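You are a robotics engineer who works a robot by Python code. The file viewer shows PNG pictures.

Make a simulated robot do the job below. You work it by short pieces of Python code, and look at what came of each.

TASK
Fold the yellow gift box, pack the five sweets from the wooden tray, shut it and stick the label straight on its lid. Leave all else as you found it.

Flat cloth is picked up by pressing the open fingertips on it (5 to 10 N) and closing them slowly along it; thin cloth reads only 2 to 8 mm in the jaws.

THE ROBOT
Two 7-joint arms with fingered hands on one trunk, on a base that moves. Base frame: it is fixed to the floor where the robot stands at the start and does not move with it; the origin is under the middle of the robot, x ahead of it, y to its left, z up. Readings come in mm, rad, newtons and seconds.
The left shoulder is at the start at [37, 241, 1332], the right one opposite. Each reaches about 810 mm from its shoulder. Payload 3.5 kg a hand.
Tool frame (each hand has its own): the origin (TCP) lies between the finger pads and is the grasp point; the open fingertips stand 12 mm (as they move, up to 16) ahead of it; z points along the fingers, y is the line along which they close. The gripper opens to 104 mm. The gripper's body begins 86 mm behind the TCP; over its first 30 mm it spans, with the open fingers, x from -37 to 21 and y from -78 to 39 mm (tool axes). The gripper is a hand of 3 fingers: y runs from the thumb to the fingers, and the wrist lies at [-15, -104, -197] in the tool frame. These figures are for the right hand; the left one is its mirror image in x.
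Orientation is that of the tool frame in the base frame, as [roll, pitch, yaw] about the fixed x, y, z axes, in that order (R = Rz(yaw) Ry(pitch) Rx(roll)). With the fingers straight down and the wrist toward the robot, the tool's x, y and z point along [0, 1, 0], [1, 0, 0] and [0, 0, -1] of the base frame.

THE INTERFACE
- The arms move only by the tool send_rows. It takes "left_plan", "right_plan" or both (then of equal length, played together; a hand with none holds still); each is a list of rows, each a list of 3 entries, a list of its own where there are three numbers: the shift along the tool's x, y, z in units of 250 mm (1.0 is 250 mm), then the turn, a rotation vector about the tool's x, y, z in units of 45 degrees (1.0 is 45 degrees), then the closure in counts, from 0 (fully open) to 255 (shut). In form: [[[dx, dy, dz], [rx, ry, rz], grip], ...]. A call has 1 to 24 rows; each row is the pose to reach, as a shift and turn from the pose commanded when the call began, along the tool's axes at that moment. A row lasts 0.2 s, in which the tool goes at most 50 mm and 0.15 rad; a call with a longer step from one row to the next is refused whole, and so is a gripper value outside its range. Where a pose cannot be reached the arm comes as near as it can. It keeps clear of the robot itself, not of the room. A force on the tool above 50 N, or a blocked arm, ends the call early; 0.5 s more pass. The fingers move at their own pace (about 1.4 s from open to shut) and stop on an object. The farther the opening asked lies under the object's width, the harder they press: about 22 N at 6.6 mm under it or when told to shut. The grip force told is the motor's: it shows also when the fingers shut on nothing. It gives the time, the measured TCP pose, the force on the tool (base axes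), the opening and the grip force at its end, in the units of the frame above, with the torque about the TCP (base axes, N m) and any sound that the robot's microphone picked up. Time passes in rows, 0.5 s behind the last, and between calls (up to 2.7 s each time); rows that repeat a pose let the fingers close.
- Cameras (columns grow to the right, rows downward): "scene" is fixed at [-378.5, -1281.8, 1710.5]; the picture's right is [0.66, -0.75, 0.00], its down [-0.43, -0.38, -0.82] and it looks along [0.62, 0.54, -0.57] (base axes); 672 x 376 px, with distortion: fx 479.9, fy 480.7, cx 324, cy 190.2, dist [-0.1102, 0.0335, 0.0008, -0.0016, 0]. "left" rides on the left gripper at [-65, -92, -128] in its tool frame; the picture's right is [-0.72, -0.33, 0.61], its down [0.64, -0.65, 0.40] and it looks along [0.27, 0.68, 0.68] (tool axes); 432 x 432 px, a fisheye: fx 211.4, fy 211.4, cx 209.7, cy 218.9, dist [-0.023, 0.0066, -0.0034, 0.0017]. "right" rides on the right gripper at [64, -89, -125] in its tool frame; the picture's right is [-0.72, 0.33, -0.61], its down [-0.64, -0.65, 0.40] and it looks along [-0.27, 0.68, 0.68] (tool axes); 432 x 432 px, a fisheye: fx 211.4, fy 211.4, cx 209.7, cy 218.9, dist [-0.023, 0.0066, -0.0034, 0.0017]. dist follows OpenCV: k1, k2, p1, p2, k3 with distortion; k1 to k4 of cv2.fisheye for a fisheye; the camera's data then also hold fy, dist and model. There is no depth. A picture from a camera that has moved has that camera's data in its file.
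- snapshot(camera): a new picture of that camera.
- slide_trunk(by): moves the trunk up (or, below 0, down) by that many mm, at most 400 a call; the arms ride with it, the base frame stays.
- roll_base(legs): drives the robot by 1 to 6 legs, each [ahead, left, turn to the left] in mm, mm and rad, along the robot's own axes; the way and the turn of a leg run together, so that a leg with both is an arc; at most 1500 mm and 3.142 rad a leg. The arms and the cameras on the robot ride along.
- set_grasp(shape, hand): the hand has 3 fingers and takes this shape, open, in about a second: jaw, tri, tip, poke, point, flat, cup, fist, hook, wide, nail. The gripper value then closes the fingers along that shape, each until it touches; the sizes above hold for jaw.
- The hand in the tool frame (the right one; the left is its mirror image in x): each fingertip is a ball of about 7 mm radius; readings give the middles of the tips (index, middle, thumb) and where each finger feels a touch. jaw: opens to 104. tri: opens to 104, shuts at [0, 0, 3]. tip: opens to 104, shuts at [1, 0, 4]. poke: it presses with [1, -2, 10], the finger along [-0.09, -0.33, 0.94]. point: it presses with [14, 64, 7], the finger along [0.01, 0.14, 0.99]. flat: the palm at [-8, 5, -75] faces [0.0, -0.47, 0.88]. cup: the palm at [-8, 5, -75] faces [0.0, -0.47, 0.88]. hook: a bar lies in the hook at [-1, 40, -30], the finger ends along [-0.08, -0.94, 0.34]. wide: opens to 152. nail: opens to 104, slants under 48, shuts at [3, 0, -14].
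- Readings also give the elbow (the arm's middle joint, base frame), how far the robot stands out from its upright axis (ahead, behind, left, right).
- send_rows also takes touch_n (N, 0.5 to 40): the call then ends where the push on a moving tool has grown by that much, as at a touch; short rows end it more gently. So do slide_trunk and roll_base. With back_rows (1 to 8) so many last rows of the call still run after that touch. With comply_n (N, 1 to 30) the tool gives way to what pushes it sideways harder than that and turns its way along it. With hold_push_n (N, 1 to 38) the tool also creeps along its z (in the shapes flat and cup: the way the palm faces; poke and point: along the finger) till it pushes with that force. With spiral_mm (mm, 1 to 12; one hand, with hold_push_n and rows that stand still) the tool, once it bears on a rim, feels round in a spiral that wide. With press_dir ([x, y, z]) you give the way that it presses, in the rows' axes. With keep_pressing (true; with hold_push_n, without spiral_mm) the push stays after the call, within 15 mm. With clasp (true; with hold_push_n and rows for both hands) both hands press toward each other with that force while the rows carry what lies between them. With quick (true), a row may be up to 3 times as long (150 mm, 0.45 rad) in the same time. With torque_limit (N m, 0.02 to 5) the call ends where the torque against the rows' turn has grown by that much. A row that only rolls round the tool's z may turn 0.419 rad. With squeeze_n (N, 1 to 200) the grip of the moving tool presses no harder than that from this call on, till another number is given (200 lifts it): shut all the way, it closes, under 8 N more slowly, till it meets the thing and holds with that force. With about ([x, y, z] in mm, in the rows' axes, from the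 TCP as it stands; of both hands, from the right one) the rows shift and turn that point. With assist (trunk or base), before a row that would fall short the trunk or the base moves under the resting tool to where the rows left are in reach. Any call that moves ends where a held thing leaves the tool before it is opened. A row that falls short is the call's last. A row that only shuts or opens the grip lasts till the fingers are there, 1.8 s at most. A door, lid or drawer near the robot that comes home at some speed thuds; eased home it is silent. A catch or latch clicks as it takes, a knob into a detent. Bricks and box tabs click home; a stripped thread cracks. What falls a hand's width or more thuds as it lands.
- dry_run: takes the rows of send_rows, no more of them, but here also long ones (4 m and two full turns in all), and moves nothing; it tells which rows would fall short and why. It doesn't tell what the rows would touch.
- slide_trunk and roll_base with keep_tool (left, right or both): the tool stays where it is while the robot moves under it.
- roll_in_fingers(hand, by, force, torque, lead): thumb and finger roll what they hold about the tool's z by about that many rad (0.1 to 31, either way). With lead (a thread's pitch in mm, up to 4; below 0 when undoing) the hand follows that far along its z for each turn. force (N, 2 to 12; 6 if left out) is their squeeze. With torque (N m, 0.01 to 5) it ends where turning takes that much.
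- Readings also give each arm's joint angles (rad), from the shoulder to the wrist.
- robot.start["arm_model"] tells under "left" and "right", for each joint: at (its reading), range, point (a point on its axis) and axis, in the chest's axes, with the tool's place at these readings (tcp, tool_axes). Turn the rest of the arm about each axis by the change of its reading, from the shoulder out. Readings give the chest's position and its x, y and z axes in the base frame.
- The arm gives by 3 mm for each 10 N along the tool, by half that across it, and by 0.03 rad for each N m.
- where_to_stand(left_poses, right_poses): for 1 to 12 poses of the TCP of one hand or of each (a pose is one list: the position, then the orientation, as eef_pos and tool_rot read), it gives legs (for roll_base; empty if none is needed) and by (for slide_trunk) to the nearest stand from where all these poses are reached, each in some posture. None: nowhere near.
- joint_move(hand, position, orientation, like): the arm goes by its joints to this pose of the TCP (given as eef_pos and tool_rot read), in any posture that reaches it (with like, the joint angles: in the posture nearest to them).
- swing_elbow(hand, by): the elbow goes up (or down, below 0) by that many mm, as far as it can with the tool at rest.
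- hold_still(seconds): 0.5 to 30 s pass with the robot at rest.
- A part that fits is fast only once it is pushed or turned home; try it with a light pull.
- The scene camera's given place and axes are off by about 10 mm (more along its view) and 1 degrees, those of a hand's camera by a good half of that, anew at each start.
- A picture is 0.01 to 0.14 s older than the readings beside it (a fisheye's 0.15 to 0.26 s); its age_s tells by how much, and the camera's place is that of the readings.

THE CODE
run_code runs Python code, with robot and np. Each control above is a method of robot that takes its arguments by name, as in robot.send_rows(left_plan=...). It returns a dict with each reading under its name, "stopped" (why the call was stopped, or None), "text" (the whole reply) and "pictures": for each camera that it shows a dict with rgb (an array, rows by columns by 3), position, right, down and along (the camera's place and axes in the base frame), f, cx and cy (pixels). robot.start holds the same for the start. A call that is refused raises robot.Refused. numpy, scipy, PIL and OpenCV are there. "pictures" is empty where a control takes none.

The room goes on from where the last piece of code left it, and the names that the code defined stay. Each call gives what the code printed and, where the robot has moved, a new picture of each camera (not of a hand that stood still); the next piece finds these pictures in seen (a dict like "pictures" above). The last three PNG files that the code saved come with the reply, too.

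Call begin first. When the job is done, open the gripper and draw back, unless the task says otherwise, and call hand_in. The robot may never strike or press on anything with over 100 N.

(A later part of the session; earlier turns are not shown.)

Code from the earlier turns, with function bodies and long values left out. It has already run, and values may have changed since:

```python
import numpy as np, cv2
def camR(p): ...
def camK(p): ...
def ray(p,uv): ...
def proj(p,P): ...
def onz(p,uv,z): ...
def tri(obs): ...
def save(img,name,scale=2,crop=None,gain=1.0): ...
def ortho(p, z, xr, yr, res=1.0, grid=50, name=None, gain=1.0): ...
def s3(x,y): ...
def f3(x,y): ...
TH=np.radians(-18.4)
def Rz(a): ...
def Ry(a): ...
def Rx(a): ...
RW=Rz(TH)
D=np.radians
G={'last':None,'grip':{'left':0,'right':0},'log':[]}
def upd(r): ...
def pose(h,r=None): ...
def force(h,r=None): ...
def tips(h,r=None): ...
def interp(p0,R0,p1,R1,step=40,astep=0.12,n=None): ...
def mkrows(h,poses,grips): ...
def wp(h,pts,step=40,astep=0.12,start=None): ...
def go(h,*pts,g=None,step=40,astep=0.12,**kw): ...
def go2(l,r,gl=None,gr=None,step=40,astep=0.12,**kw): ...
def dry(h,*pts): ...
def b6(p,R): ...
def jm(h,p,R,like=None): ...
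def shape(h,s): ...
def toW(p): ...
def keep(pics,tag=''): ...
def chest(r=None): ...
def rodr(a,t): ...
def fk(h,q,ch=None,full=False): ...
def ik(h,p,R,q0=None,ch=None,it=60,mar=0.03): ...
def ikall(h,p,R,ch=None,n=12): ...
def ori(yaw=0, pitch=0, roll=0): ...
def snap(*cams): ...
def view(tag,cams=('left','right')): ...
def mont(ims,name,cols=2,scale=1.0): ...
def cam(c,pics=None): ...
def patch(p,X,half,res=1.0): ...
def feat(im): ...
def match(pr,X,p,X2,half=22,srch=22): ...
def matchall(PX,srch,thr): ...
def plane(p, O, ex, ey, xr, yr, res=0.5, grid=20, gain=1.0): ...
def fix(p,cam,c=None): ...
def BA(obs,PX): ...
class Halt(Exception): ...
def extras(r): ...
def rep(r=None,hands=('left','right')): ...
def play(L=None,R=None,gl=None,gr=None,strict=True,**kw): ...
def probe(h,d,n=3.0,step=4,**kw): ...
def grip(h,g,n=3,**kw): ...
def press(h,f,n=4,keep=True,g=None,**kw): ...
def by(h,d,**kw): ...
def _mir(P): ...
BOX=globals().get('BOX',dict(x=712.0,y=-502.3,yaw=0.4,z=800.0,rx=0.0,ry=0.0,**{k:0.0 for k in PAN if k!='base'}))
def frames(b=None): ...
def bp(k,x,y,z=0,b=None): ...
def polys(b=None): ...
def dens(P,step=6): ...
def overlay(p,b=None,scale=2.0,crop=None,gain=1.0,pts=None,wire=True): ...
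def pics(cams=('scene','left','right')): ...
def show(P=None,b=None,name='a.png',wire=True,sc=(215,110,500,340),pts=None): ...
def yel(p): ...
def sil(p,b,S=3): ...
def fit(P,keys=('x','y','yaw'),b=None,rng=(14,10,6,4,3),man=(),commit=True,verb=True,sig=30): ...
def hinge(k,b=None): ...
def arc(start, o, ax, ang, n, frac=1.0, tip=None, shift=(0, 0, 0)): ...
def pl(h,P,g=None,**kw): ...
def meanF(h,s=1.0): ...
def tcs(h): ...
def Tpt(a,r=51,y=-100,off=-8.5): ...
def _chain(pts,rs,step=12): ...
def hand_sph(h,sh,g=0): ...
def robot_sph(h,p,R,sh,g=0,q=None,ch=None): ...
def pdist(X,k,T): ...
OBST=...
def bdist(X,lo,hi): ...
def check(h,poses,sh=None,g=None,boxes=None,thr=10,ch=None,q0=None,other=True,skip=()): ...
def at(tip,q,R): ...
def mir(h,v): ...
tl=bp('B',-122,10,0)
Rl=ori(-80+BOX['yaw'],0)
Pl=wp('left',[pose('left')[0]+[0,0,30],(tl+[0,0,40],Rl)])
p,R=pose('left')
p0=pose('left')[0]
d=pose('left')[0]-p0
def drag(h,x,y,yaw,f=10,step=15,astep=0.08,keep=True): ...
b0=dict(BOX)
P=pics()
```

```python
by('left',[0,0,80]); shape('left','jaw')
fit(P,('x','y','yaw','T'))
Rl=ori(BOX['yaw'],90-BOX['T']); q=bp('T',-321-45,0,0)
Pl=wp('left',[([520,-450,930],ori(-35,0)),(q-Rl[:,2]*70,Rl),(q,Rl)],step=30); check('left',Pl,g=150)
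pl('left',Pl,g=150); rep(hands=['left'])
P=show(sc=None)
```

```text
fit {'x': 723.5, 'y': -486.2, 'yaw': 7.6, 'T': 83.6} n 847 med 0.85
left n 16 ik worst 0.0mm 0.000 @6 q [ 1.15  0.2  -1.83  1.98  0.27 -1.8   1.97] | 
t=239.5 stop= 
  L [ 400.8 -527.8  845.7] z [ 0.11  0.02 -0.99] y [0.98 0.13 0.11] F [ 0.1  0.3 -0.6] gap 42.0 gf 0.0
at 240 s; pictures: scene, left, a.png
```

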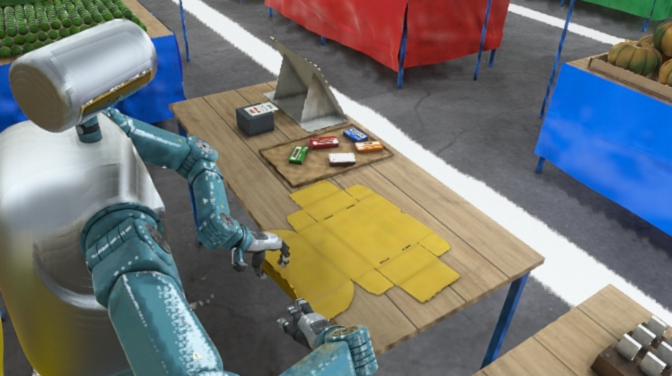

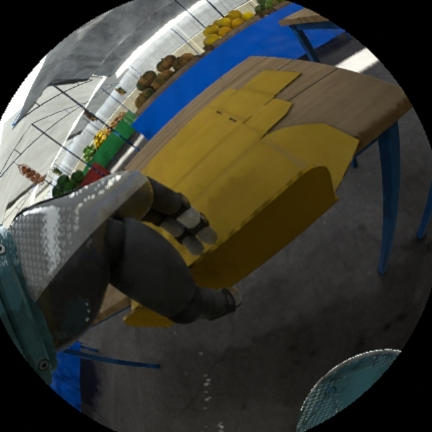

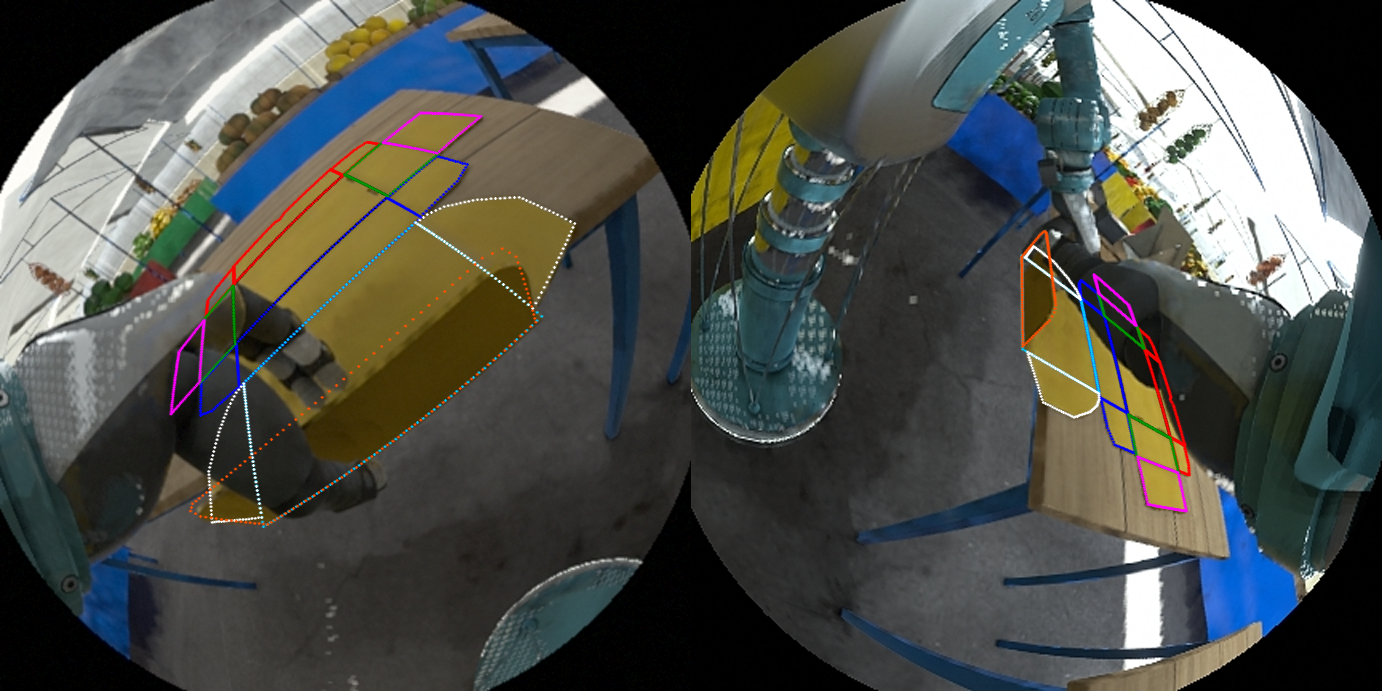

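```python
grip('left',255,2,squeeze_n=15); rep(hands=['left']); print(G['last']['left_fingertips'])
def carry(h,x,y,yaw,step=15,astep=0.05,dz=0):
    p,R=pose(h); c0=np.array([BOX['x'],BOX['y'],p[2]]); c1=np.array([x,y,p[2]+dz]); da=D(yaw-BOX['yaw'])
    n=int(max(2,np.ceil(abs(da)/astep),np.ceil((np.linalg.norm(c1-c0)+abs(da)*np.linalg.norm(p-c0))/step)))
    Ps=[(c0+(c1-c0)*t+Rz(da*t)@(p-c0),Rz(da*t)@R) for t in np.arange(1,n+1)/n]
    r=pl(h,Ps); BOX.update(x=x,y=y,yaw=yaw); return r
carry('left',BOX['x']-3,BOX['y']-10,0,step=8)
P=pics(); fit(P,('x','y','yaw','T'))
p0=pose('left')[0]
r=upd(robot.roll_base(legs=[[-85,-100,0]])); rep()
d=pose('left')[0]-p0; BOX['x']+=d[0]; BOX['y']+=d[1]
P=pics(); fit(P,('x','y','yaw','T')); show(P,sc=None);
```

```text
t=241.6 stop= {'left_mean force': [0.0, -0.11, 0.27], 'left_touch': [[-6.5, -2.1, 4.5], [11.1, -2.1, 3.1], [0.2, -5.6, 1.9]], 'right_mean force': [-0.06, 0.01, -0.09]}
  L [ 400.7 -528.3  845.5] z [ 0.11  0.01 -0.99] y [0.98 0.13 0.11] F [ 0.4 -0.2 -0.1] gap 0.4 gf 15.2
[[-6.1, 2.9, 3.8], [10.8, 2.5, 3.9], [0.1, -9.5, 2.0]]
fit {'x': 722.9, 'y': -484.4, 'yaw': 1.8, 'T': 79.6} n 949 med 0.63
t=245.0 stop= {'left_touch': [[-6.1, 0.1, 4.0], [9.6, -4.0, 3.4], [-0.3, -4.8, 2.2]]}
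  L [ 309.8 -596.4  844.3] z [ 0.12 -0.   -0.99] y [0.99 0.01 0.12] F [0.4 0.7 0.1] gap 0.4 gf 14.6
  R [ 245.2 -949.2  929.5] z [ 0.03  0.18 -0.98] y [0.17 0.97 0.18] F [0.2 0.6 0.8] gap 0.0 gf 0.0
fit {'x': 629.6, 'y': -526.0, 'yaw': 11.7, 'T': -152.9} n 936 med 0.5
at 245 s; pictures: scene, right, left, a.png
```

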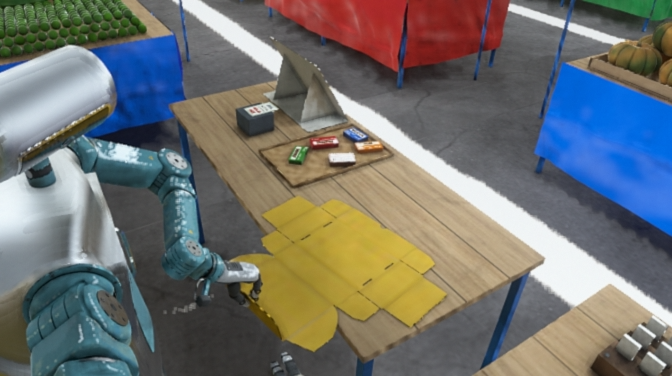

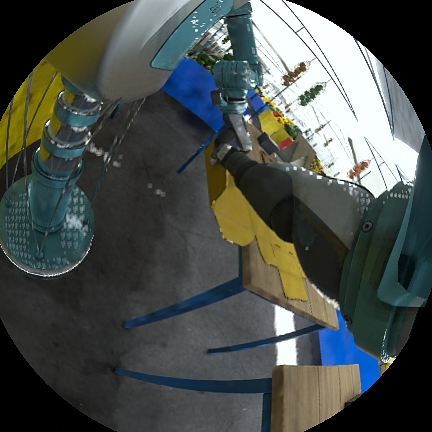

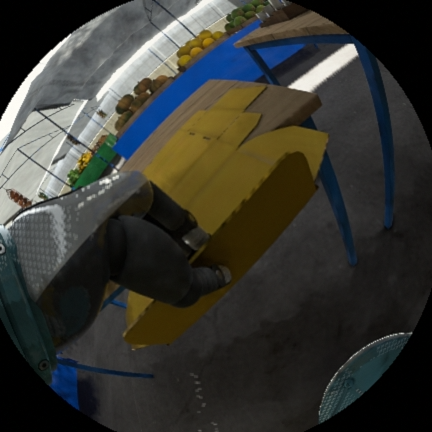

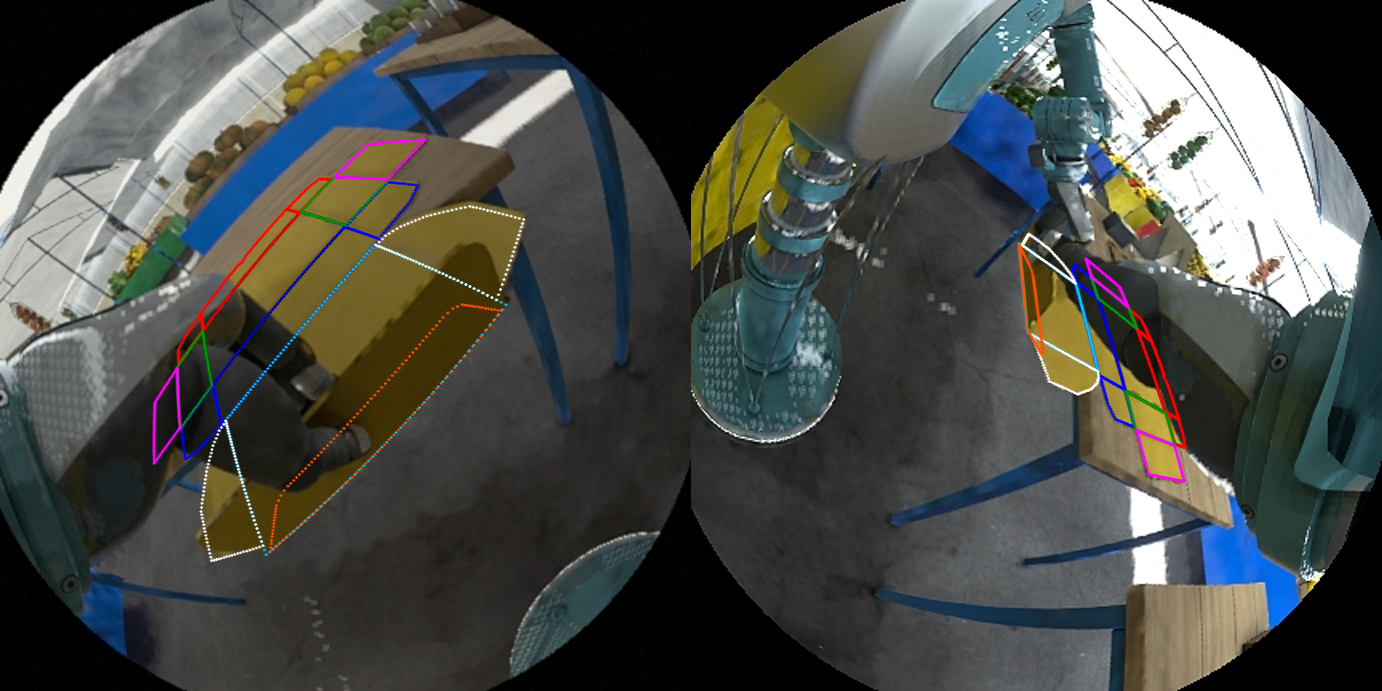

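```python
src=open('lib7.py').read().replace("loss='cauchy',f_scale=max(0.8,N/4))","loss='cauchy',f_scale=max(0.8,N/4),bounds=([b0[k]-(60 if k in 'xy' else lim) for k in keys],[b0[k]+(60 if k in 'xy' else lim) for k in keys]))").replace("sig=30):","sig=30,lim=25):")
open('lib7.py','w').write(src); exec(src)
BOX['T']=81
grip('left',255,2,squeeze_n=22)
for i in range(3):
    p,R=pose('left'); da=-BOX['yaw']*(1.0 if i==0 else 1.1)
    go('left',(p,Rz(D(da))@R),astep=0.04)
    t=bp('L',-321,0); BOX['yaw']+=da*0.7; c=t+Rz(D(BOX['yaw']))@np.array([321,0,0]); BOX.update(x=c[0],y=c[1])
    P=pics(); fit(P,rng=(20,14,10,6,4,3)); print(G['last']['left_ft_torque'])
    if abs(BOX['yaw'])<1: break
show(P,sc=None); rep()
```

```text
fit {'x': 631.5, 'y': -548.2, 'yaw': 7.7} n 951 med 0.74
[-0.04, -0.01, 0.12]
fit {'x': 635.1, 'y': -568.4, 'yaw': 4.1} n 942 med 0.6
[-0.03, -0.03, 0.16]
fit {'x': 636.2, 'y': -596.0, 'yaw': -0.9} n 950 med 0.66
[-0.02, -0.01, 0.2]
t=249.1 stop= {'left_touch': [[-5.8, 1.1, 3.5], [8.5, -5.1, 1.6], [0.8, -4.9, 1.7]]}
  L [ 308.7 -595.5  845.8] z [ 0.1  -0.05 -0.99] y [ 0.91 -0.41  0.12] F [-0.2  0.8  0.7] gap 0.2 gf 22.5
  R [ 245.1 -949.1  929.6] z [ 0.03  0.18 -0.98] y [0.17 0.97 0.18] F [-0.1 -1.  -0.2] gap 0.0 gf 0.0
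at 249 s; pictures: scene, left, a.png
```

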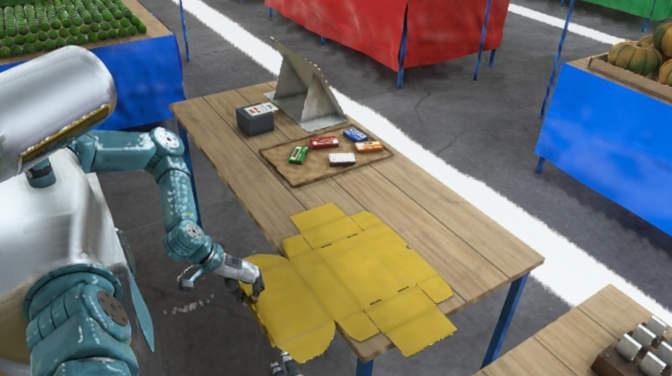

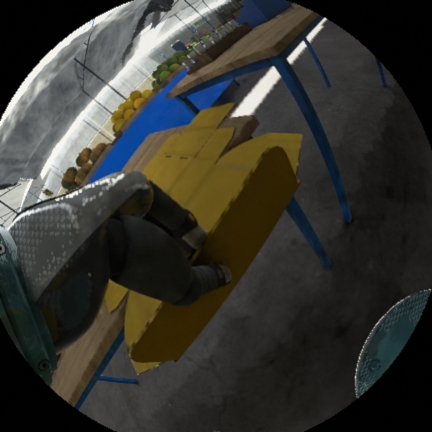

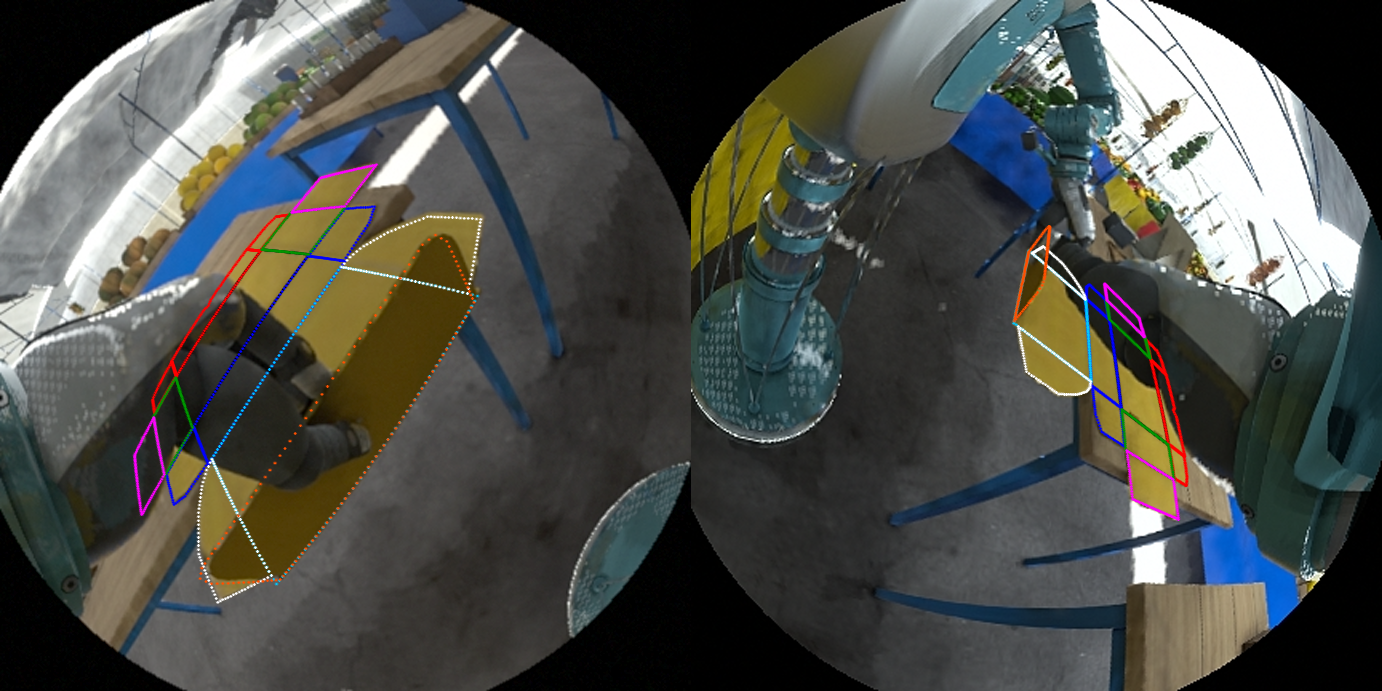

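```python
p,R=pose('left'); go('left',(p+[-4,0,0],Rz(D(12))@R),(p+[-12,0,0],Rz(D(20))@R),step=5,astep=0.05)
grip('left',140,3); by('left',[0,0,90])
go('left',([400,-430,930],ori(-50,0))); go('right',([300,-900,950],ori(75,0)))
upd(robot.roll_base(legs=[[90,0,0]]))
BOX['x']-=12
shape('left','wide')
P=pics(); fit(P,('x','y','yaw','T'))
Pl=wp('left',[(bp('B',-120,0,25),ori(-88+BOX['yaw'],0))]); check('left',Pl); pl('left',Pl)
probe('left',[0,0,-40],3,4); press('left',25); rep(); print(np.round(tips('left'),1))
P=pics(); fit(P); show(P,sc=None);
```

```text
fit {'x': 621.7, 'y': -624.6, 'yaw': -5.4, 'T': 79.1} n 1061 med 0.78
left n 7 ik worst 0.0mm 0.000 @2 q [ 1.32  0.37 -1.71  1.28  1.87 -0.76 -0.97] | 
t=266.2 stop= {'left_mean force': [-0.16, 3.76, 16.9], 'left_still pressing with': 25, 'left_touch': [None, [8.5, 88.8, -8.2], [-0.6, -84.6, -11.3]], 'right_mean force': [-0.03, 0.22, -0.02]}
  L [ 503.1 -615.2  793.7] z [ 0.01 -0.02 -1.  ] y [-0.05 -1.    0.02] F [-2.6  5.3 23.9] gap 152.2 gf 0.1
  R [ 389.4 -900.4  950.7] z [ 0. -0. -1.] y [ 0.26  0.97 -0.  ] F [-0.4  0.6 -0.6] gap 0.0 gf 0.1
[[ 492.3 -697.7  810.2]
 [ 507.6 -700.2  809.6]
 [ 506.6 -531.3  807.8]]
fit {'x': 622.2, 'y': -623.1, 'yaw': -5.5} n 866 med 0.65
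at 266 s; pictures: scene, right, left, a.png
```

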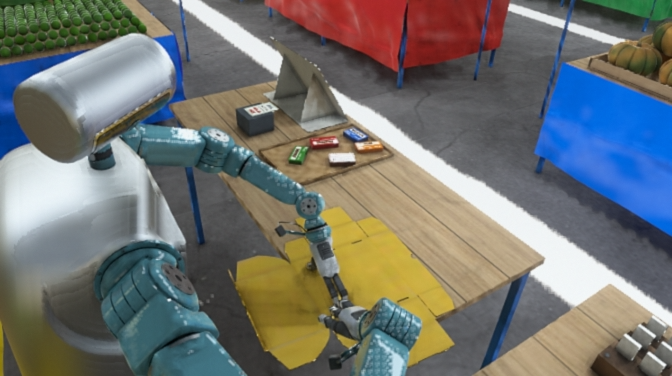

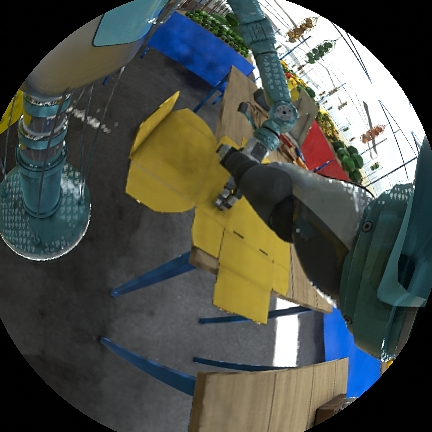

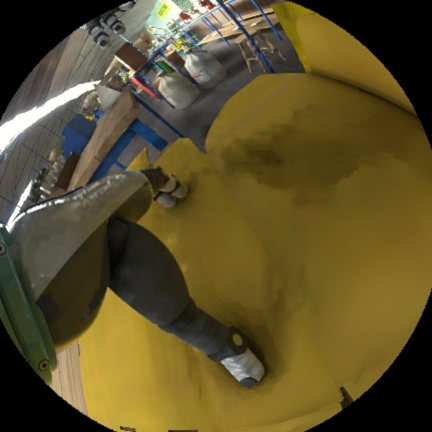

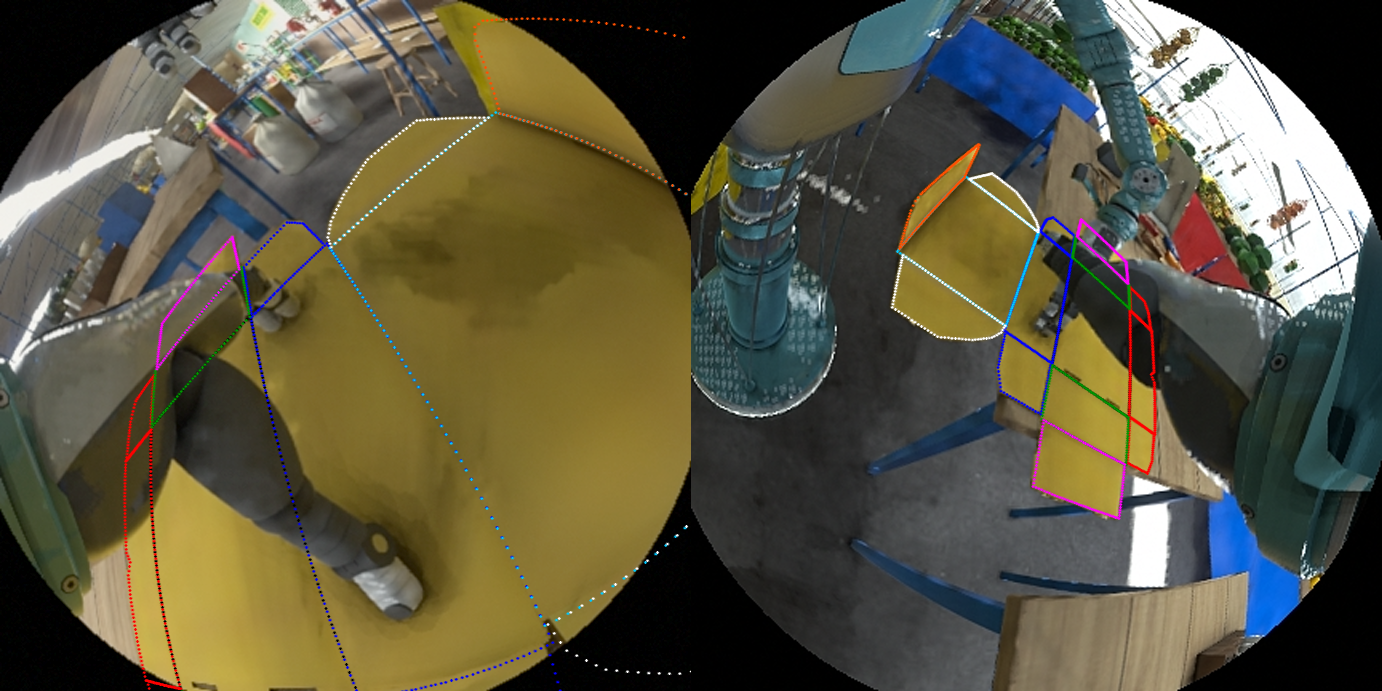

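```python
FL=np.array([-11,107,-19.]); FI=np.array([12.2,96,-23.6])
def Lpt(a,r=85,y=-45,off=8.5): return bp('L',-162-r,y,off,dict(BOX,L=a))
o,ax=hinge('L'); R0=ori(90+BOX['yaw'],-12)
def Lpose(a,off=8.5): return at(FL,Lpt(a,off=off),rodr(ax,D(a*0.35))@R0)
app=wp('right',[Lpose(0,60),Lpose(0,15)],step=30); q=check('right',app)
angs=list(range(0,-60,-5)); check('right',[Lpose(a) for a in angs],boxes=[dict(BOX,L=a) for a in angs],q0=q)
pl('right',app)
for a in (-8,-16,-24,-32,-40,-48,-56):
    go('right',Lpose(a),step=5); F=meanF('right',0.6); n=frames(dict(BOX,L=a))['L'][0][:,2]; print(a,np.round(F,2),'n',round(F@n,2),tcs('right'))
    if F@n>7: break
P=pics(); BOX['L']=a; fit(P,('x','y','yaw','L')); show(P,sc=None);
```

```text
right n 8 ik worst 0.0mm 0.000 @1 q [ 0.73  0.75 -1.17  2.07 -2.14  1.19  2.8 ] | middle-L 6@7
right n 12 ik worst 0.1mm 0.000 @0 q [ 0.53  0.71 -1.24  1.93 -2.7   0.89  2.81] | middle-L -0@3, index-L 7@0
-8 [ 0.23 -0.05  1.14] n 1.1 [None, array([ 0.3, -0. , -6. ]), None]
-16 [0.24 0.27 2.43] n 2.28 [None, array([ 0.5,  0. , -5. ]), None]
-24 [-0.5  -0.15  2.66] n 2.63 [None, array([ 1.8, -0.7, -4.5]), None]
-32 [-0.78 -0.23  3.32] n 3.21 [None, array([ 3.1,  0.1, -3.8]), None]
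-40 [-0.02  0.86  3.51] n 2.76 [None, array([ 2.9, -1.6, -4.8]), None]
-48 [-1.05  1.17  3.55] n 3.24 [None, array([ 3.3, -1.2, -4.2]), None]
-56 [-1.02  0.06  3.41] n 2.75 [None, array([ 3.8, -0.2, -3.5]), None]
fit {'x': 618.5, 'y': -621.8, 'yaw': -4.8, 'L': -55.3} n 838 med 0.85
at 280 s; pictures: scene, right, a.png
```

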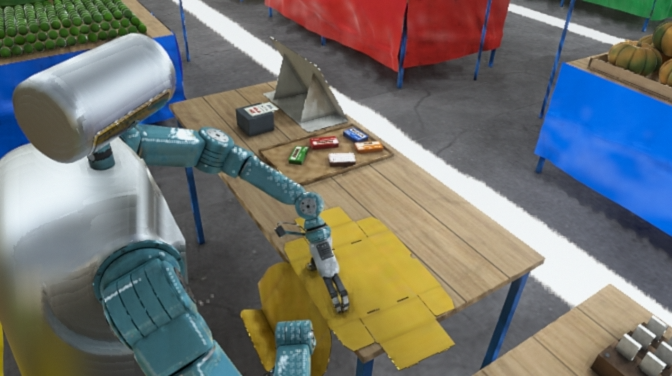

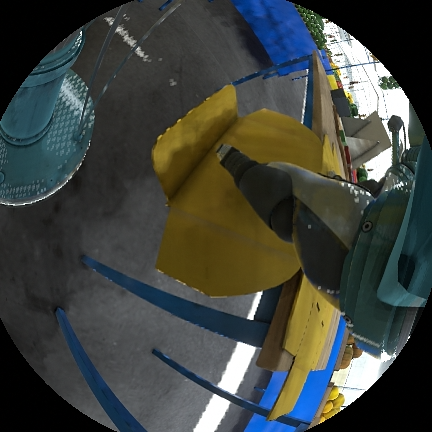

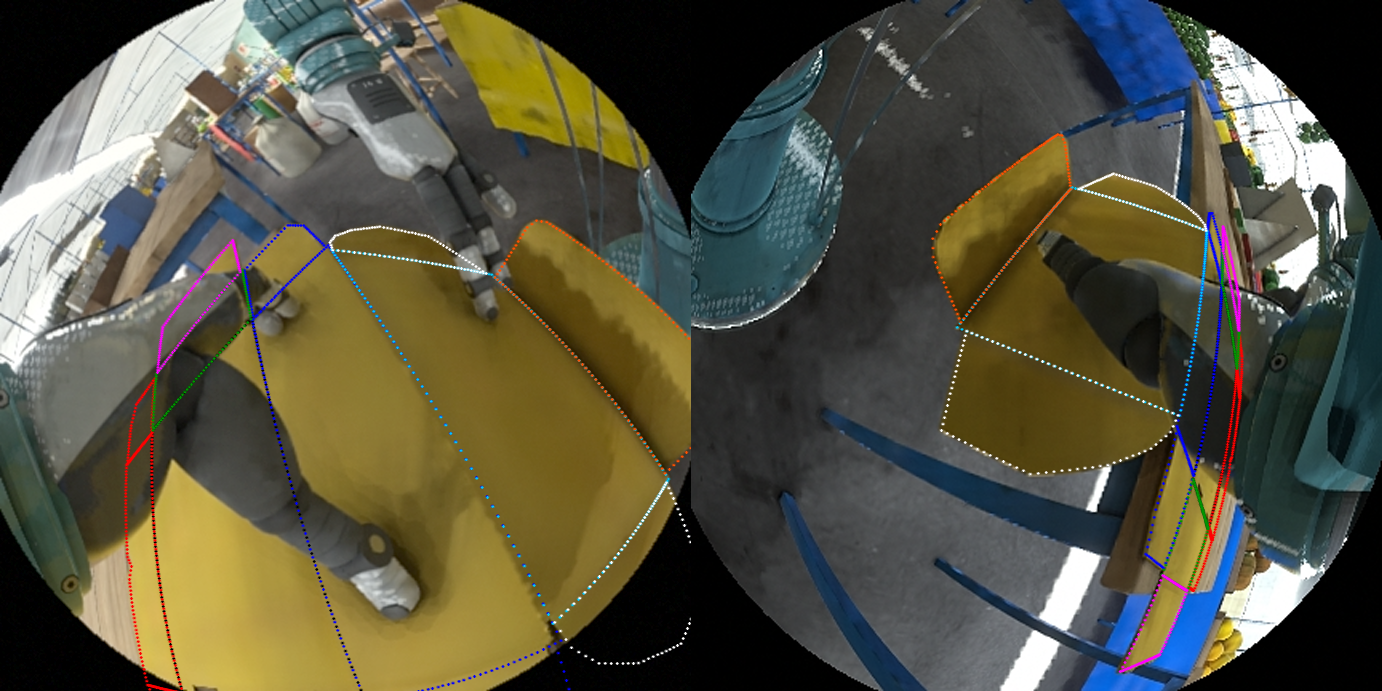

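```python
pl('right',wp('right',[Lpose(a) for a in (-45,-35,-25)]+[Lpose(-15,20),Lpose(0,70)],step=12))
P=pics(); BOX['L']=-30; fit(P,('x','y','yaw','L'))
go2([pose('left')[0]+[0,0,70]],[([300,-880,920],ori(50,15))])
shape('left','jaw')
go('left',([480,-600,900],ori(-45,0)))
upd(robot.roll_base(legs=[[30,-120,0]]))
Pl=wp('left',[(bp('base',0,-152,30),ori(-25+BOX['yaw'],-0.5))]); check('left',Pl); pl('left',Pl)
P=pics(); fit(P,('x','y','yaw','L'))
go('left',bp('base',0,-152,25))
probe('left',[0,0,-30],3,4); press('left',25); rep(); print(np.round(tips('left'),1))
def Ipose(k,a,r=55,x=-35,off=-8.5,yaw=35,pitch=25):
    s=1 if k=='Ip' else -1
    return at(FL,bp(k,x,s*(205+r),off,dict(BOX,**{k:a})),ori(yaw+BOX['yaw'],pitch))
p1,R1=Ipose('Im',0,off=-28)
app=wp('right',[(p1+[-70,-50,60],R1),(p1+[-60,-45,0],R1),(p1,R1)],step=25); q=check('right',app)
angs=list(range(0,85,10)); check('right',[Ipose('Im',a) for a in angs],boxes=[dict(BOX,Im=a) for a in angs],q0=q);
show(P,sc=None);
```

```text
fit {'x': 618.4, 'y': -620.7, 'yaw': -4.8, 'L': -34.1} n 781 med 0.77
left n 4 ik worst 0.0mm 0.000 @3 q [ 1.32  0.22 -1.72  1.31  0.76 -0.81  0.92] | 
fit {'x': 622.1, 'y': -621.7, 'yaw': -5.1, 'L': -34.9} n 920 med 0.71
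t=297.6 stop= {'left_mean force': [-1.54, 3.46, 16.13], 'left_still pressing with': 25, 'left_touch': [None, [9.1, 59.5, 11.1], [0.3, -61.4, 7.9]], 'right_mean force': [-0.23, 0.15, 0.13]}
  L [ 610.4 -774.2  811.3] z [ 0.03 -0.01 -1.  ] y [ 0.87 -0.5   0.03] F [-4.   4.1 22.7] gap 93.9 gf 0.1
  R [ 330.1 -998.9  919.7] z [ 0.17  0.2  -0.97] y [0.62 0.74 0.26] F [ 0.6 -0.3  0.9] gap 0.0 gf 0.0
[[ 657.5 -807.5  811. ]
 [ 665.8 -793.   810.2]
 [ 557.9 -743.9  808.5]]
right n 13 ik worst 0.0mm 0.001 @0 q [-0.04  0.46 -0.46  1.6  -2.43  0.2   2.76] | body-table2 -22@10, thumb-table2 2@9, middle-Im 6@12
right n 9 ik worst 0.0mm 0.000 @0 q [-0.11  0.3  -0.3   1.92 -2.67  0.56  2.85] | middle-Im -10@0, index-Im -8@5, body-table2 -2@0
at 298 s; pictures: scene, right, left, a.png
```

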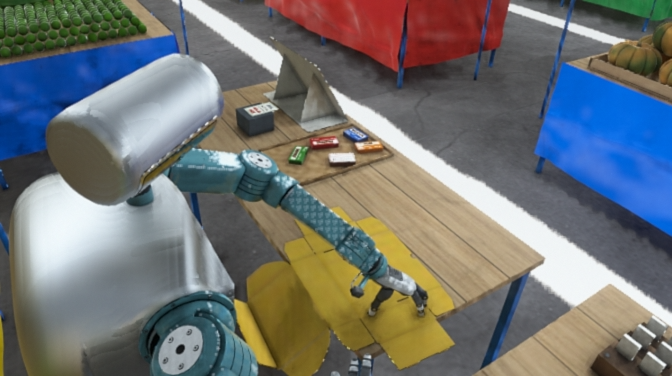

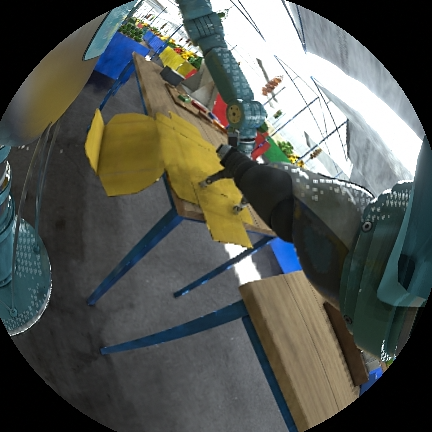

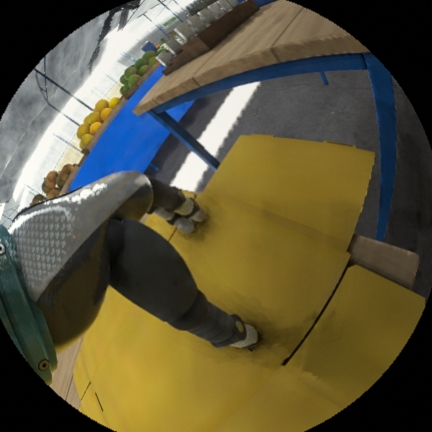

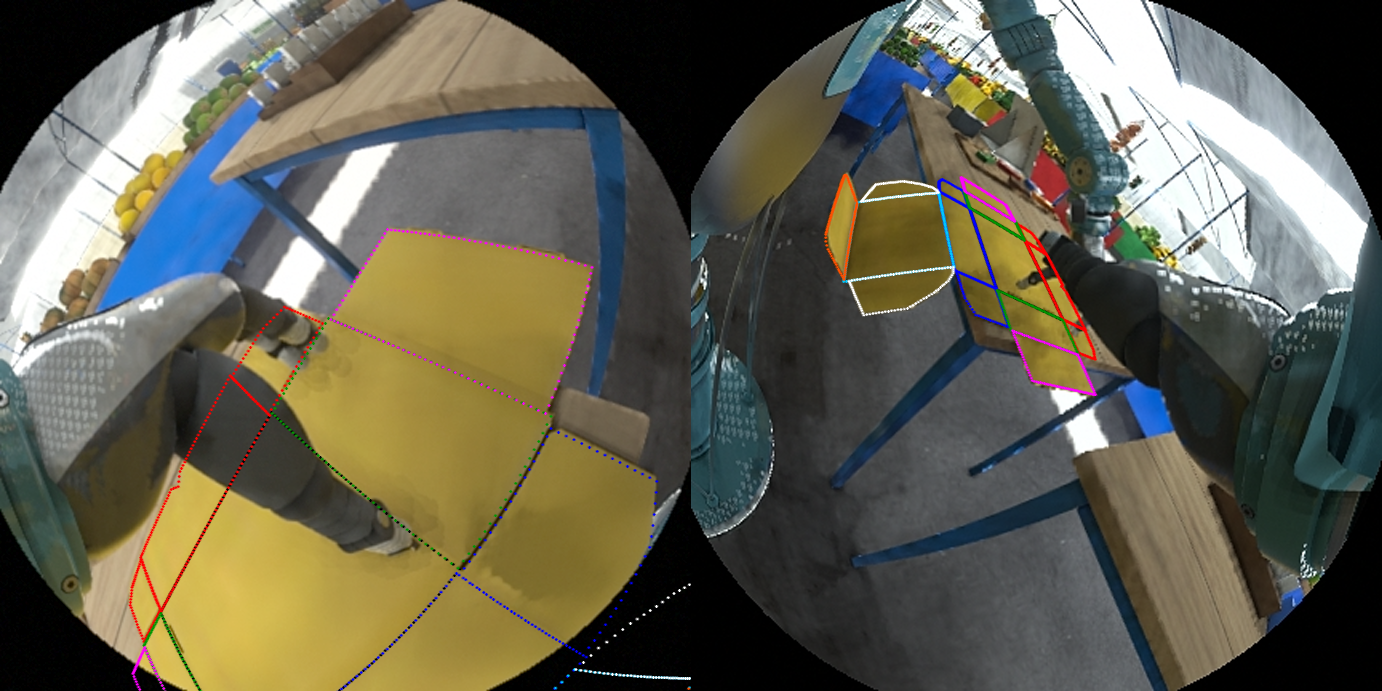

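```python
print(onz(P['right'],[(240,286),(301,270)],800)); print(tri([(P['left'],(133,111)),(P['scene'],(611,285))]))
c2=onz(P['right'],[(240,286)],800)[0]
OBST['table2']=((c2[0]-5,-1800,700),(1180,-992,805))
kw=dict(yaw=25,pitch=25)
p1,R1=Ipose('Im',0,off=-28,**kw)
app=wp('right',[(p1+[-85,-25,60],R1),(p1+[-75,-20,0],R1),(p1,R1)],step=25); q=check('right',app)
angs=list(range(0,85,10)); check('right',[Ipose('Im',a,off=-12,**kw) for a in angs],boxes=[dict(BOX,Im=a) for a in angs],q0=q);
```

```text
[[  548.27116416 -1009.22811832   800.        ]
 [  987.51187456 -1006.16148744   800.        ]]
(array([ 1095.58002022, -1022.61193303,   854.81062346]), [2.5206251569856146, 2.5206251569854947])
right n 15 ik worst 0.1mm 0.001 @1 q [-0.16  0.19 -0.26  1.65 -2.8   0.27  2.89] | thumb-table 6@14, middle-Im 7@14
right n 9 ik worst 0.2mm 0.000 @1 q [-0.23 -0.08 -0.12  1.96 -2.83  0.6   2.66] | fore-torso -17@8, middle-Im -10@0, index-Im -9@7, thumb-table 6@0
at 298 s; pictures: none, as the robot has not moved
```

```python
kw=dict(yaw=45,pitch=20)
p1,R1=Ipose('Im',0,off=-32,**kw)
app=wp('right',[(p1+[-75,-35,60],R1),(p1+[-65,-30,0],R1),(p1,R1)],step=25); q=check('right',app)
angs=list(range(0,85,10)); check('right',[Ipose('Im',a,off=-12,**kw) for a in angs],boxes=[dict(BOX,Im=a) for a in angs],q0=q)
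pl('right',app); rep(hands=['right'])
for a in (0,15,30,45,60,72):
    go('right',Ipose('Im',a,off=-12,**kw),step=6); F=meanF('right',0.6); n=frames(dict(BOX,Im=a))['Im'][0][:,2]; print(a,np.round(F,2),'n',round(-F@n,2),tcs('right'))
    if np.linalg.norm(F)>9: break
P=pics(); BOX['Im']=a; fit(P,('x','y','yaw','Im')); show(P,sc=None);
```

```text
right n 13 ik worst 0.1mm 0.001 @9 q [ 0.17  0.69 -0.71  1.57 -2.08  0.23  2.62] | middle-Im 7@12
right n 9 ik worst 0.0mm 0.000 @0 q [ 0.07  0.59 -0.47  1.9  -2.44  0.59  2.9 ] | middle-Im -9@0, index-Im -7@0
t=301.7 stop= {'left_still pressing with': 25, 'left_touch': [None, [9.2, 64.5, 10.4], [-1.6, -64.1, 8.3]]}
  R [ 485.7 -929.   715.3] z [ 0.26  0.22 -0.94] y [0.72 0.6  0.34] F [ 0.4 -0.3  0.2] gap 0.0 gf 0.1
0 [-0.2  -0.21 -0.65] n 0.65 [None, array([-31.2, -22.1,  29.5]), None]
15 [ 0.47 -0.81 -0.43] n 0.61 [None, array([-33.1, -20.5,  21.9]), None]
30 [-0.68 -1.12 -1.31] n 1.72 [None, array([-10.6,  -4.8,  16.4]), None]
45 [-0.52 -1.71 -2.69] n 3.14 [array([-0.6,  6.1,  5.5]), None, None]
60 [-0.44 -2.03 -1.7 ] n 2.64 [array([2.8, 8.7, 3.7]), None, None]
72 [ 0.79 -2.43 -0.35] n 2.34 [array([2.4, 8.3, 2.2]), None, None]
fit {'x': 621.1, 'y': -622.6, 'yaw': -5.2, 'Im': 80.7} n 789 med 0.75
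at 313 s; pictures: scene, right, left, a.png
```

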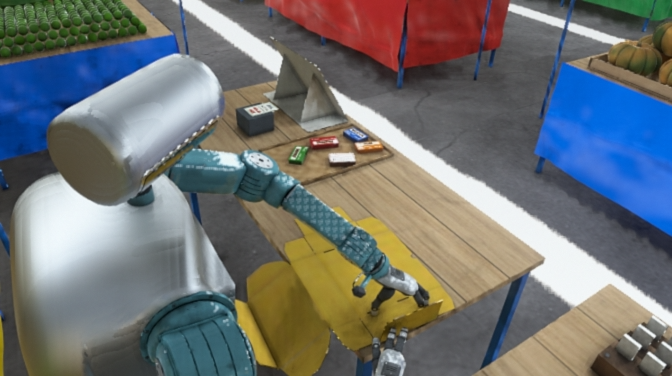

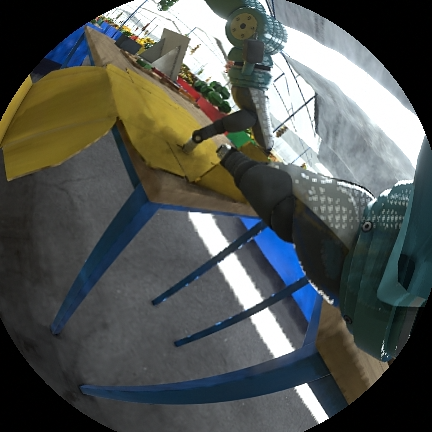

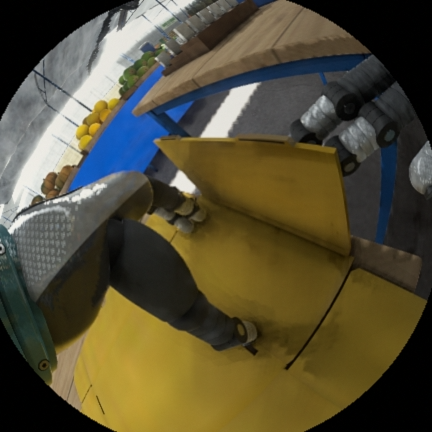

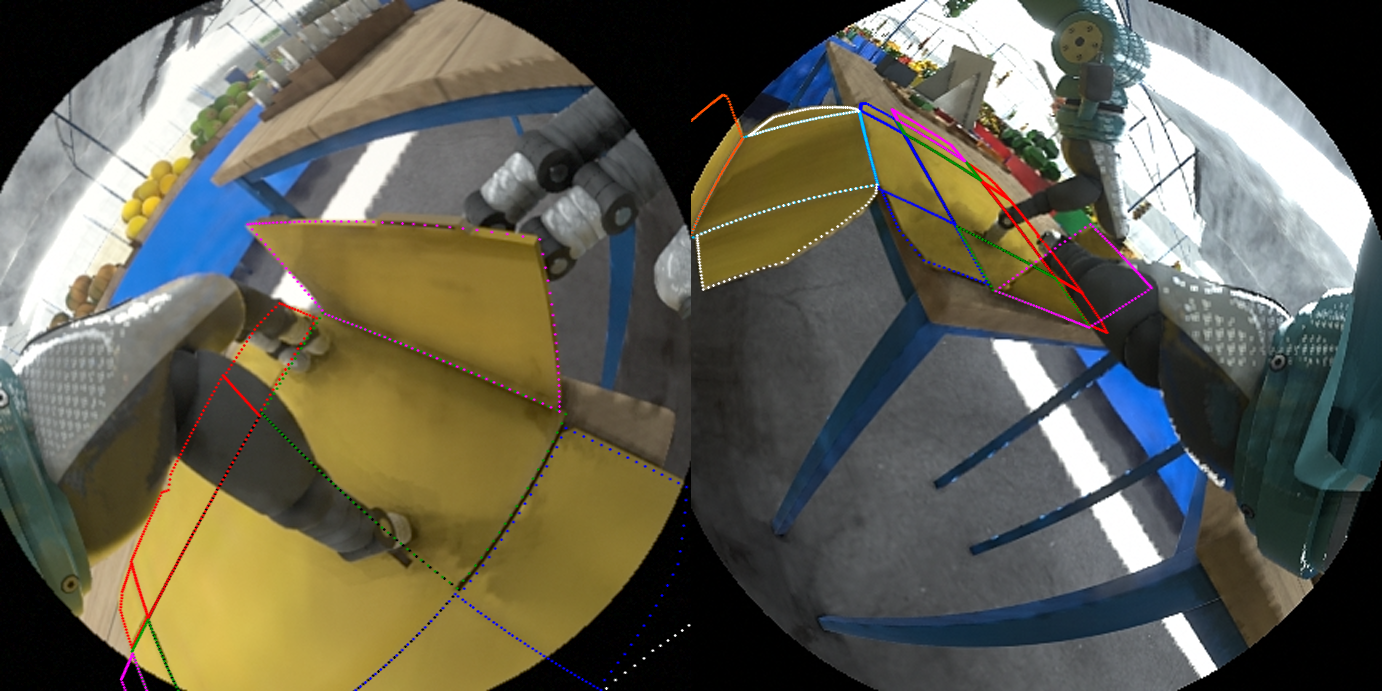

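```python
pl('right',wp('right',[Ipose('Im',a,off=-12,**kw) for a in (60,45,30)]+[(Ipose('Im',25,off=-12,**kw)[0]+[-90,-40,30],R1)],step=12))
P=pics(); BOX['Im']=50; fit(P,('x','y','yaw','Im','Sm'))
def rob(): 
    a=G['last']['robot x, y, heading']; v=RW.T@np.array([a[0],a[1],0.]); return np.array([v[0],v[1],a[2]-TH])
def chat(x,y,dz=0):
    cp,cR=chest(); r=rob(); return cp+[x-r[0],y-r[1],dz],cR
print(rob())
def Bpose(a,r=70,y=-92,L=-14,off=-10):
    b=dict(BOX,B=a,L=L); o,ax=hinge('B')
    return at(FL,bp('L',-162-r,y,off,b),rodr(ax,D(np.clip(a+L,-40,25)))@ori(90+BOX['yaw'],30))
angs=list(range(0,85,10)); bx=[dict(BOX,B=a,L=-14) for a in angs]
for rx,ry in ((90,-560),(80,-620),(100,-520)):
    ch=chat(rx,ry); print(rx,ry)
    pL=(bp('base',0,25,-6),ori(-90+BOX['yaw'],0))
    ql=check('left',[pL]*len(bx),sh='wide',g=0,boxes=bx,ch=ch,other=False,skip=('base','table'),thr=25)
    O=robot_sph('left',*pL,'wide',0,ql,ch)
    check('right',[Bpose(0,L=-35,off=-25)]+[Bpose(a) for a in angs],boxes=[BOX]+bx,ch=ch,other=O)
    print('tuck-torso',min((bdist((dens(polys(b)['T'])-ch[0])@ch[1],(-120,-130,-330),(110,130,30))-40).min() for b in bx))
```

```text
fit {'x': 621.8, 'y': -623.4, 'yaw': -5.1, 'Im': 52.9, 'Sm': -2.0} n 804 med 1.0
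[ 5.80449763e+01 -7.49495351e+02 -5.85941763e-03]
90 -560
left n 9 ik worst 0.5mm 0.003 @0 q [ 1.23 -0.2  -1.51  0.2   2.04 -1.04 -1.55] | fore-T 4@8, thumb-Sp 8@0, fore-Dp 11@8, fore-L 20@8
right n 10 ik worst 0.1mm 0.000 @0 q [ 0.31  0.87 -0.43  1.56 -1.03  1.36  1.98] | middle-Dm -11@9, index-Dm -11@5, body-Dm -5@8, middle-L -5@1, thumb-Dm -3@1, index-L -0@1
tuck-torso 41.194325132995246
80 -620
left n 9 ik worst 0.1mm 0.000 @0 q [ 1.23  0.03 -1.54  0.47  2.05 -1.04 -1.51] | thumb-Sp 8@0, fore-T 8@8, fore-Dp 10@8, fore-L 23@8
right n 10 ik worst 0.1mm 0.000 @0 q [ 0.38  0.79 -0.54  1.62 -1.11  1.24  2.08] | middle-Dm -11@9, index-Dm -11@5, body-Dm -5@8, middle-L -5@1, thumb-Dm -3@1, index-L -0@1
tuck-torso 50.768054506042134
100 -520
left n 9 ik worst 5.5mm 0.007 @0 q [ 1.18 -0.23 -1.32  0.29  1.77 -1.01 -1.42] | thumb-Sp 8@0, fore-Dp 11@8, fore-T 18@8
right n 10 ik worst 0.0mm 0.000 @2 q [ 0.26  0.92 -0.36  1.5  -0.99  1.44  1.9 ] | middle-Dm -11@9, index-Dm -11@5, body-Dm -5@8, middle-L -5@1, thumb-Dm -3@1, index-L -0@1
tuck-torso 34.33033544481529
at 319 s; pictures: scene, right
```

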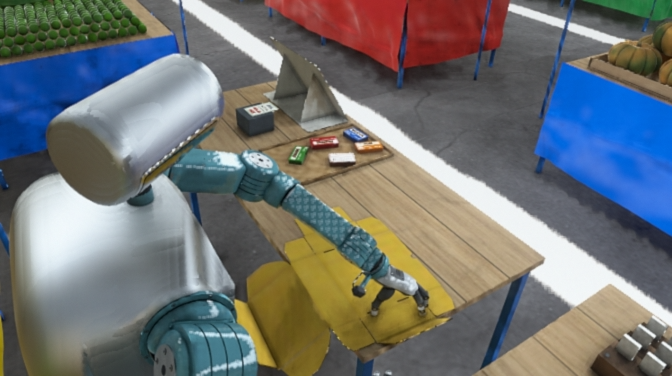

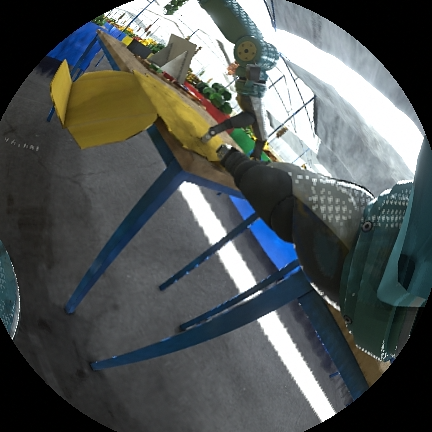

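```python
BOX['Sm']=0
go2([pose('left')[0]+[0,0,50],([590,-640,900],ori(-70,0))],[([330,-1000,800],ori(60,20))])
shape('left','wide')
upd(robot.roll_base(legs=[[22,130,0]])); print(rob()); rep()
P=pics(); fit(P,('x','y','yaw','L','Im'))
pL=(bp('base',0,22,25),ori(-90+BOX['yaw'],0)); Pl=wp('left',[pL]); check('left',Pl); pl('left',Pl)
probe('left',[0,0,-40],3,4); press('left',22); rep(); print(G['last']['left_joint angles'])
def Bpose(a,r=60,y=-90,L=-14,off=-11):
    b=dict(BOX,B=a,L=L); o,ax=hinge('B')
    return at(FL,bp('L',-162-r,y,off,b),rodr(ax,D(np.clip(a+L,-40,35)))@ori(90+BOX['yaw'],48))
angs=list(range(0,80,10))+[76]; bx=[dict(BOX,B=a,L=-14) for a in angs]
p1,R1=Bpose(0,L=BOX['L'],off=-22)
app=wp('right',[(p1+[-30,-110,0],R1),(p1,R1)],step=25); q=check('right',app)
check('right',[Bpose(a) for a in angs],boxes=bx,q0=q)
check('left',[pose('left')]*len(bx),boxes=bx,other=False,thr=30,skip=('base','table'));
```

```text
[ 7.48810435e+01 -6.24911857e+02  1.40582367e-04]
t=326.1 stop= 
  L [ 609.6 -508.8  887.1] z [-0.03  0.02 -1.  ] y [ 0.35 -0.94 -0.03] F [-0.4  0.9  0. ] gap 151.9 gf 0.0
  R [ 350.8 -870.3  800.9] z [ 0.17  0.29 -0.94] y [0.47 0.82 0.34] F [0.5 0.9 0.1] gap 0.2 gf 0.0
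fit {'x': 620.4, 'y': -623.5, 'yaw': -5.4, 'L': -34.3, 'Im': 49.8} n 898 med 0.87
left n 4 ik worst 0.1mm 0.000 @2 q [ 1.27  0.14 -1.51  0.71  1.96 -1.02 -1.34] | 
t=331.1 stop= {'left_mean force': [-0.64, 4.7, 15.71], 'left_still pressing with': 22, 'left_touch': [None, [8.0, 88.8, -8.6], [-1.3, -84.8, -10.2]], 'right_mean force': [0.3, -0.12, 0.01]}
  L [ 623.3 -602.   793.1] z [ 0.01 -0.02 -1.  ] y [-0.09 -1.    0.02] F [-3.6  5.2 21.8] gap 151.9 gf 0.0
  R [ 349.5 -868.6  803.4] z [ 0.17  0.29 -0.94] y [0.47 0.82 0.34] F [ 0.6 -0.6  0.3] gap 0.2 gf 0.1
[1.199, 0.016, -1.415, 0.449, 1.941, -1.051, -1.52]
right n 13 ik worst 23.7mm 0.016 @7 q [ 0.57  0.19 -0.25  0.06 -1.22  1.6  -0.05] | middle-Dm 5@8
right n 9 ik worst 59.4mm 0.303 @6 q [ 0.79  0.22 -0.73  0.06 -0.82  1.95  1.4 ] | fore-table2 -1@8, middle-L 2@8, middle-Dm 4@8, index-L 8@2, index-Dm 8@0, body-Dm 10@0
left n 9 ik worst 0.0mm 0.000 @0 q [ 1.2   0.02 -1.42  0.47  1.94 -1.05 -1.51] | fore-T 10@8, thumb-Sp 12@0, fore-Dp 14@8, fore-L 28@8, cam-Dp 30@8, cam-L 30@8
at 331 s; pictures: scene, right, left
```

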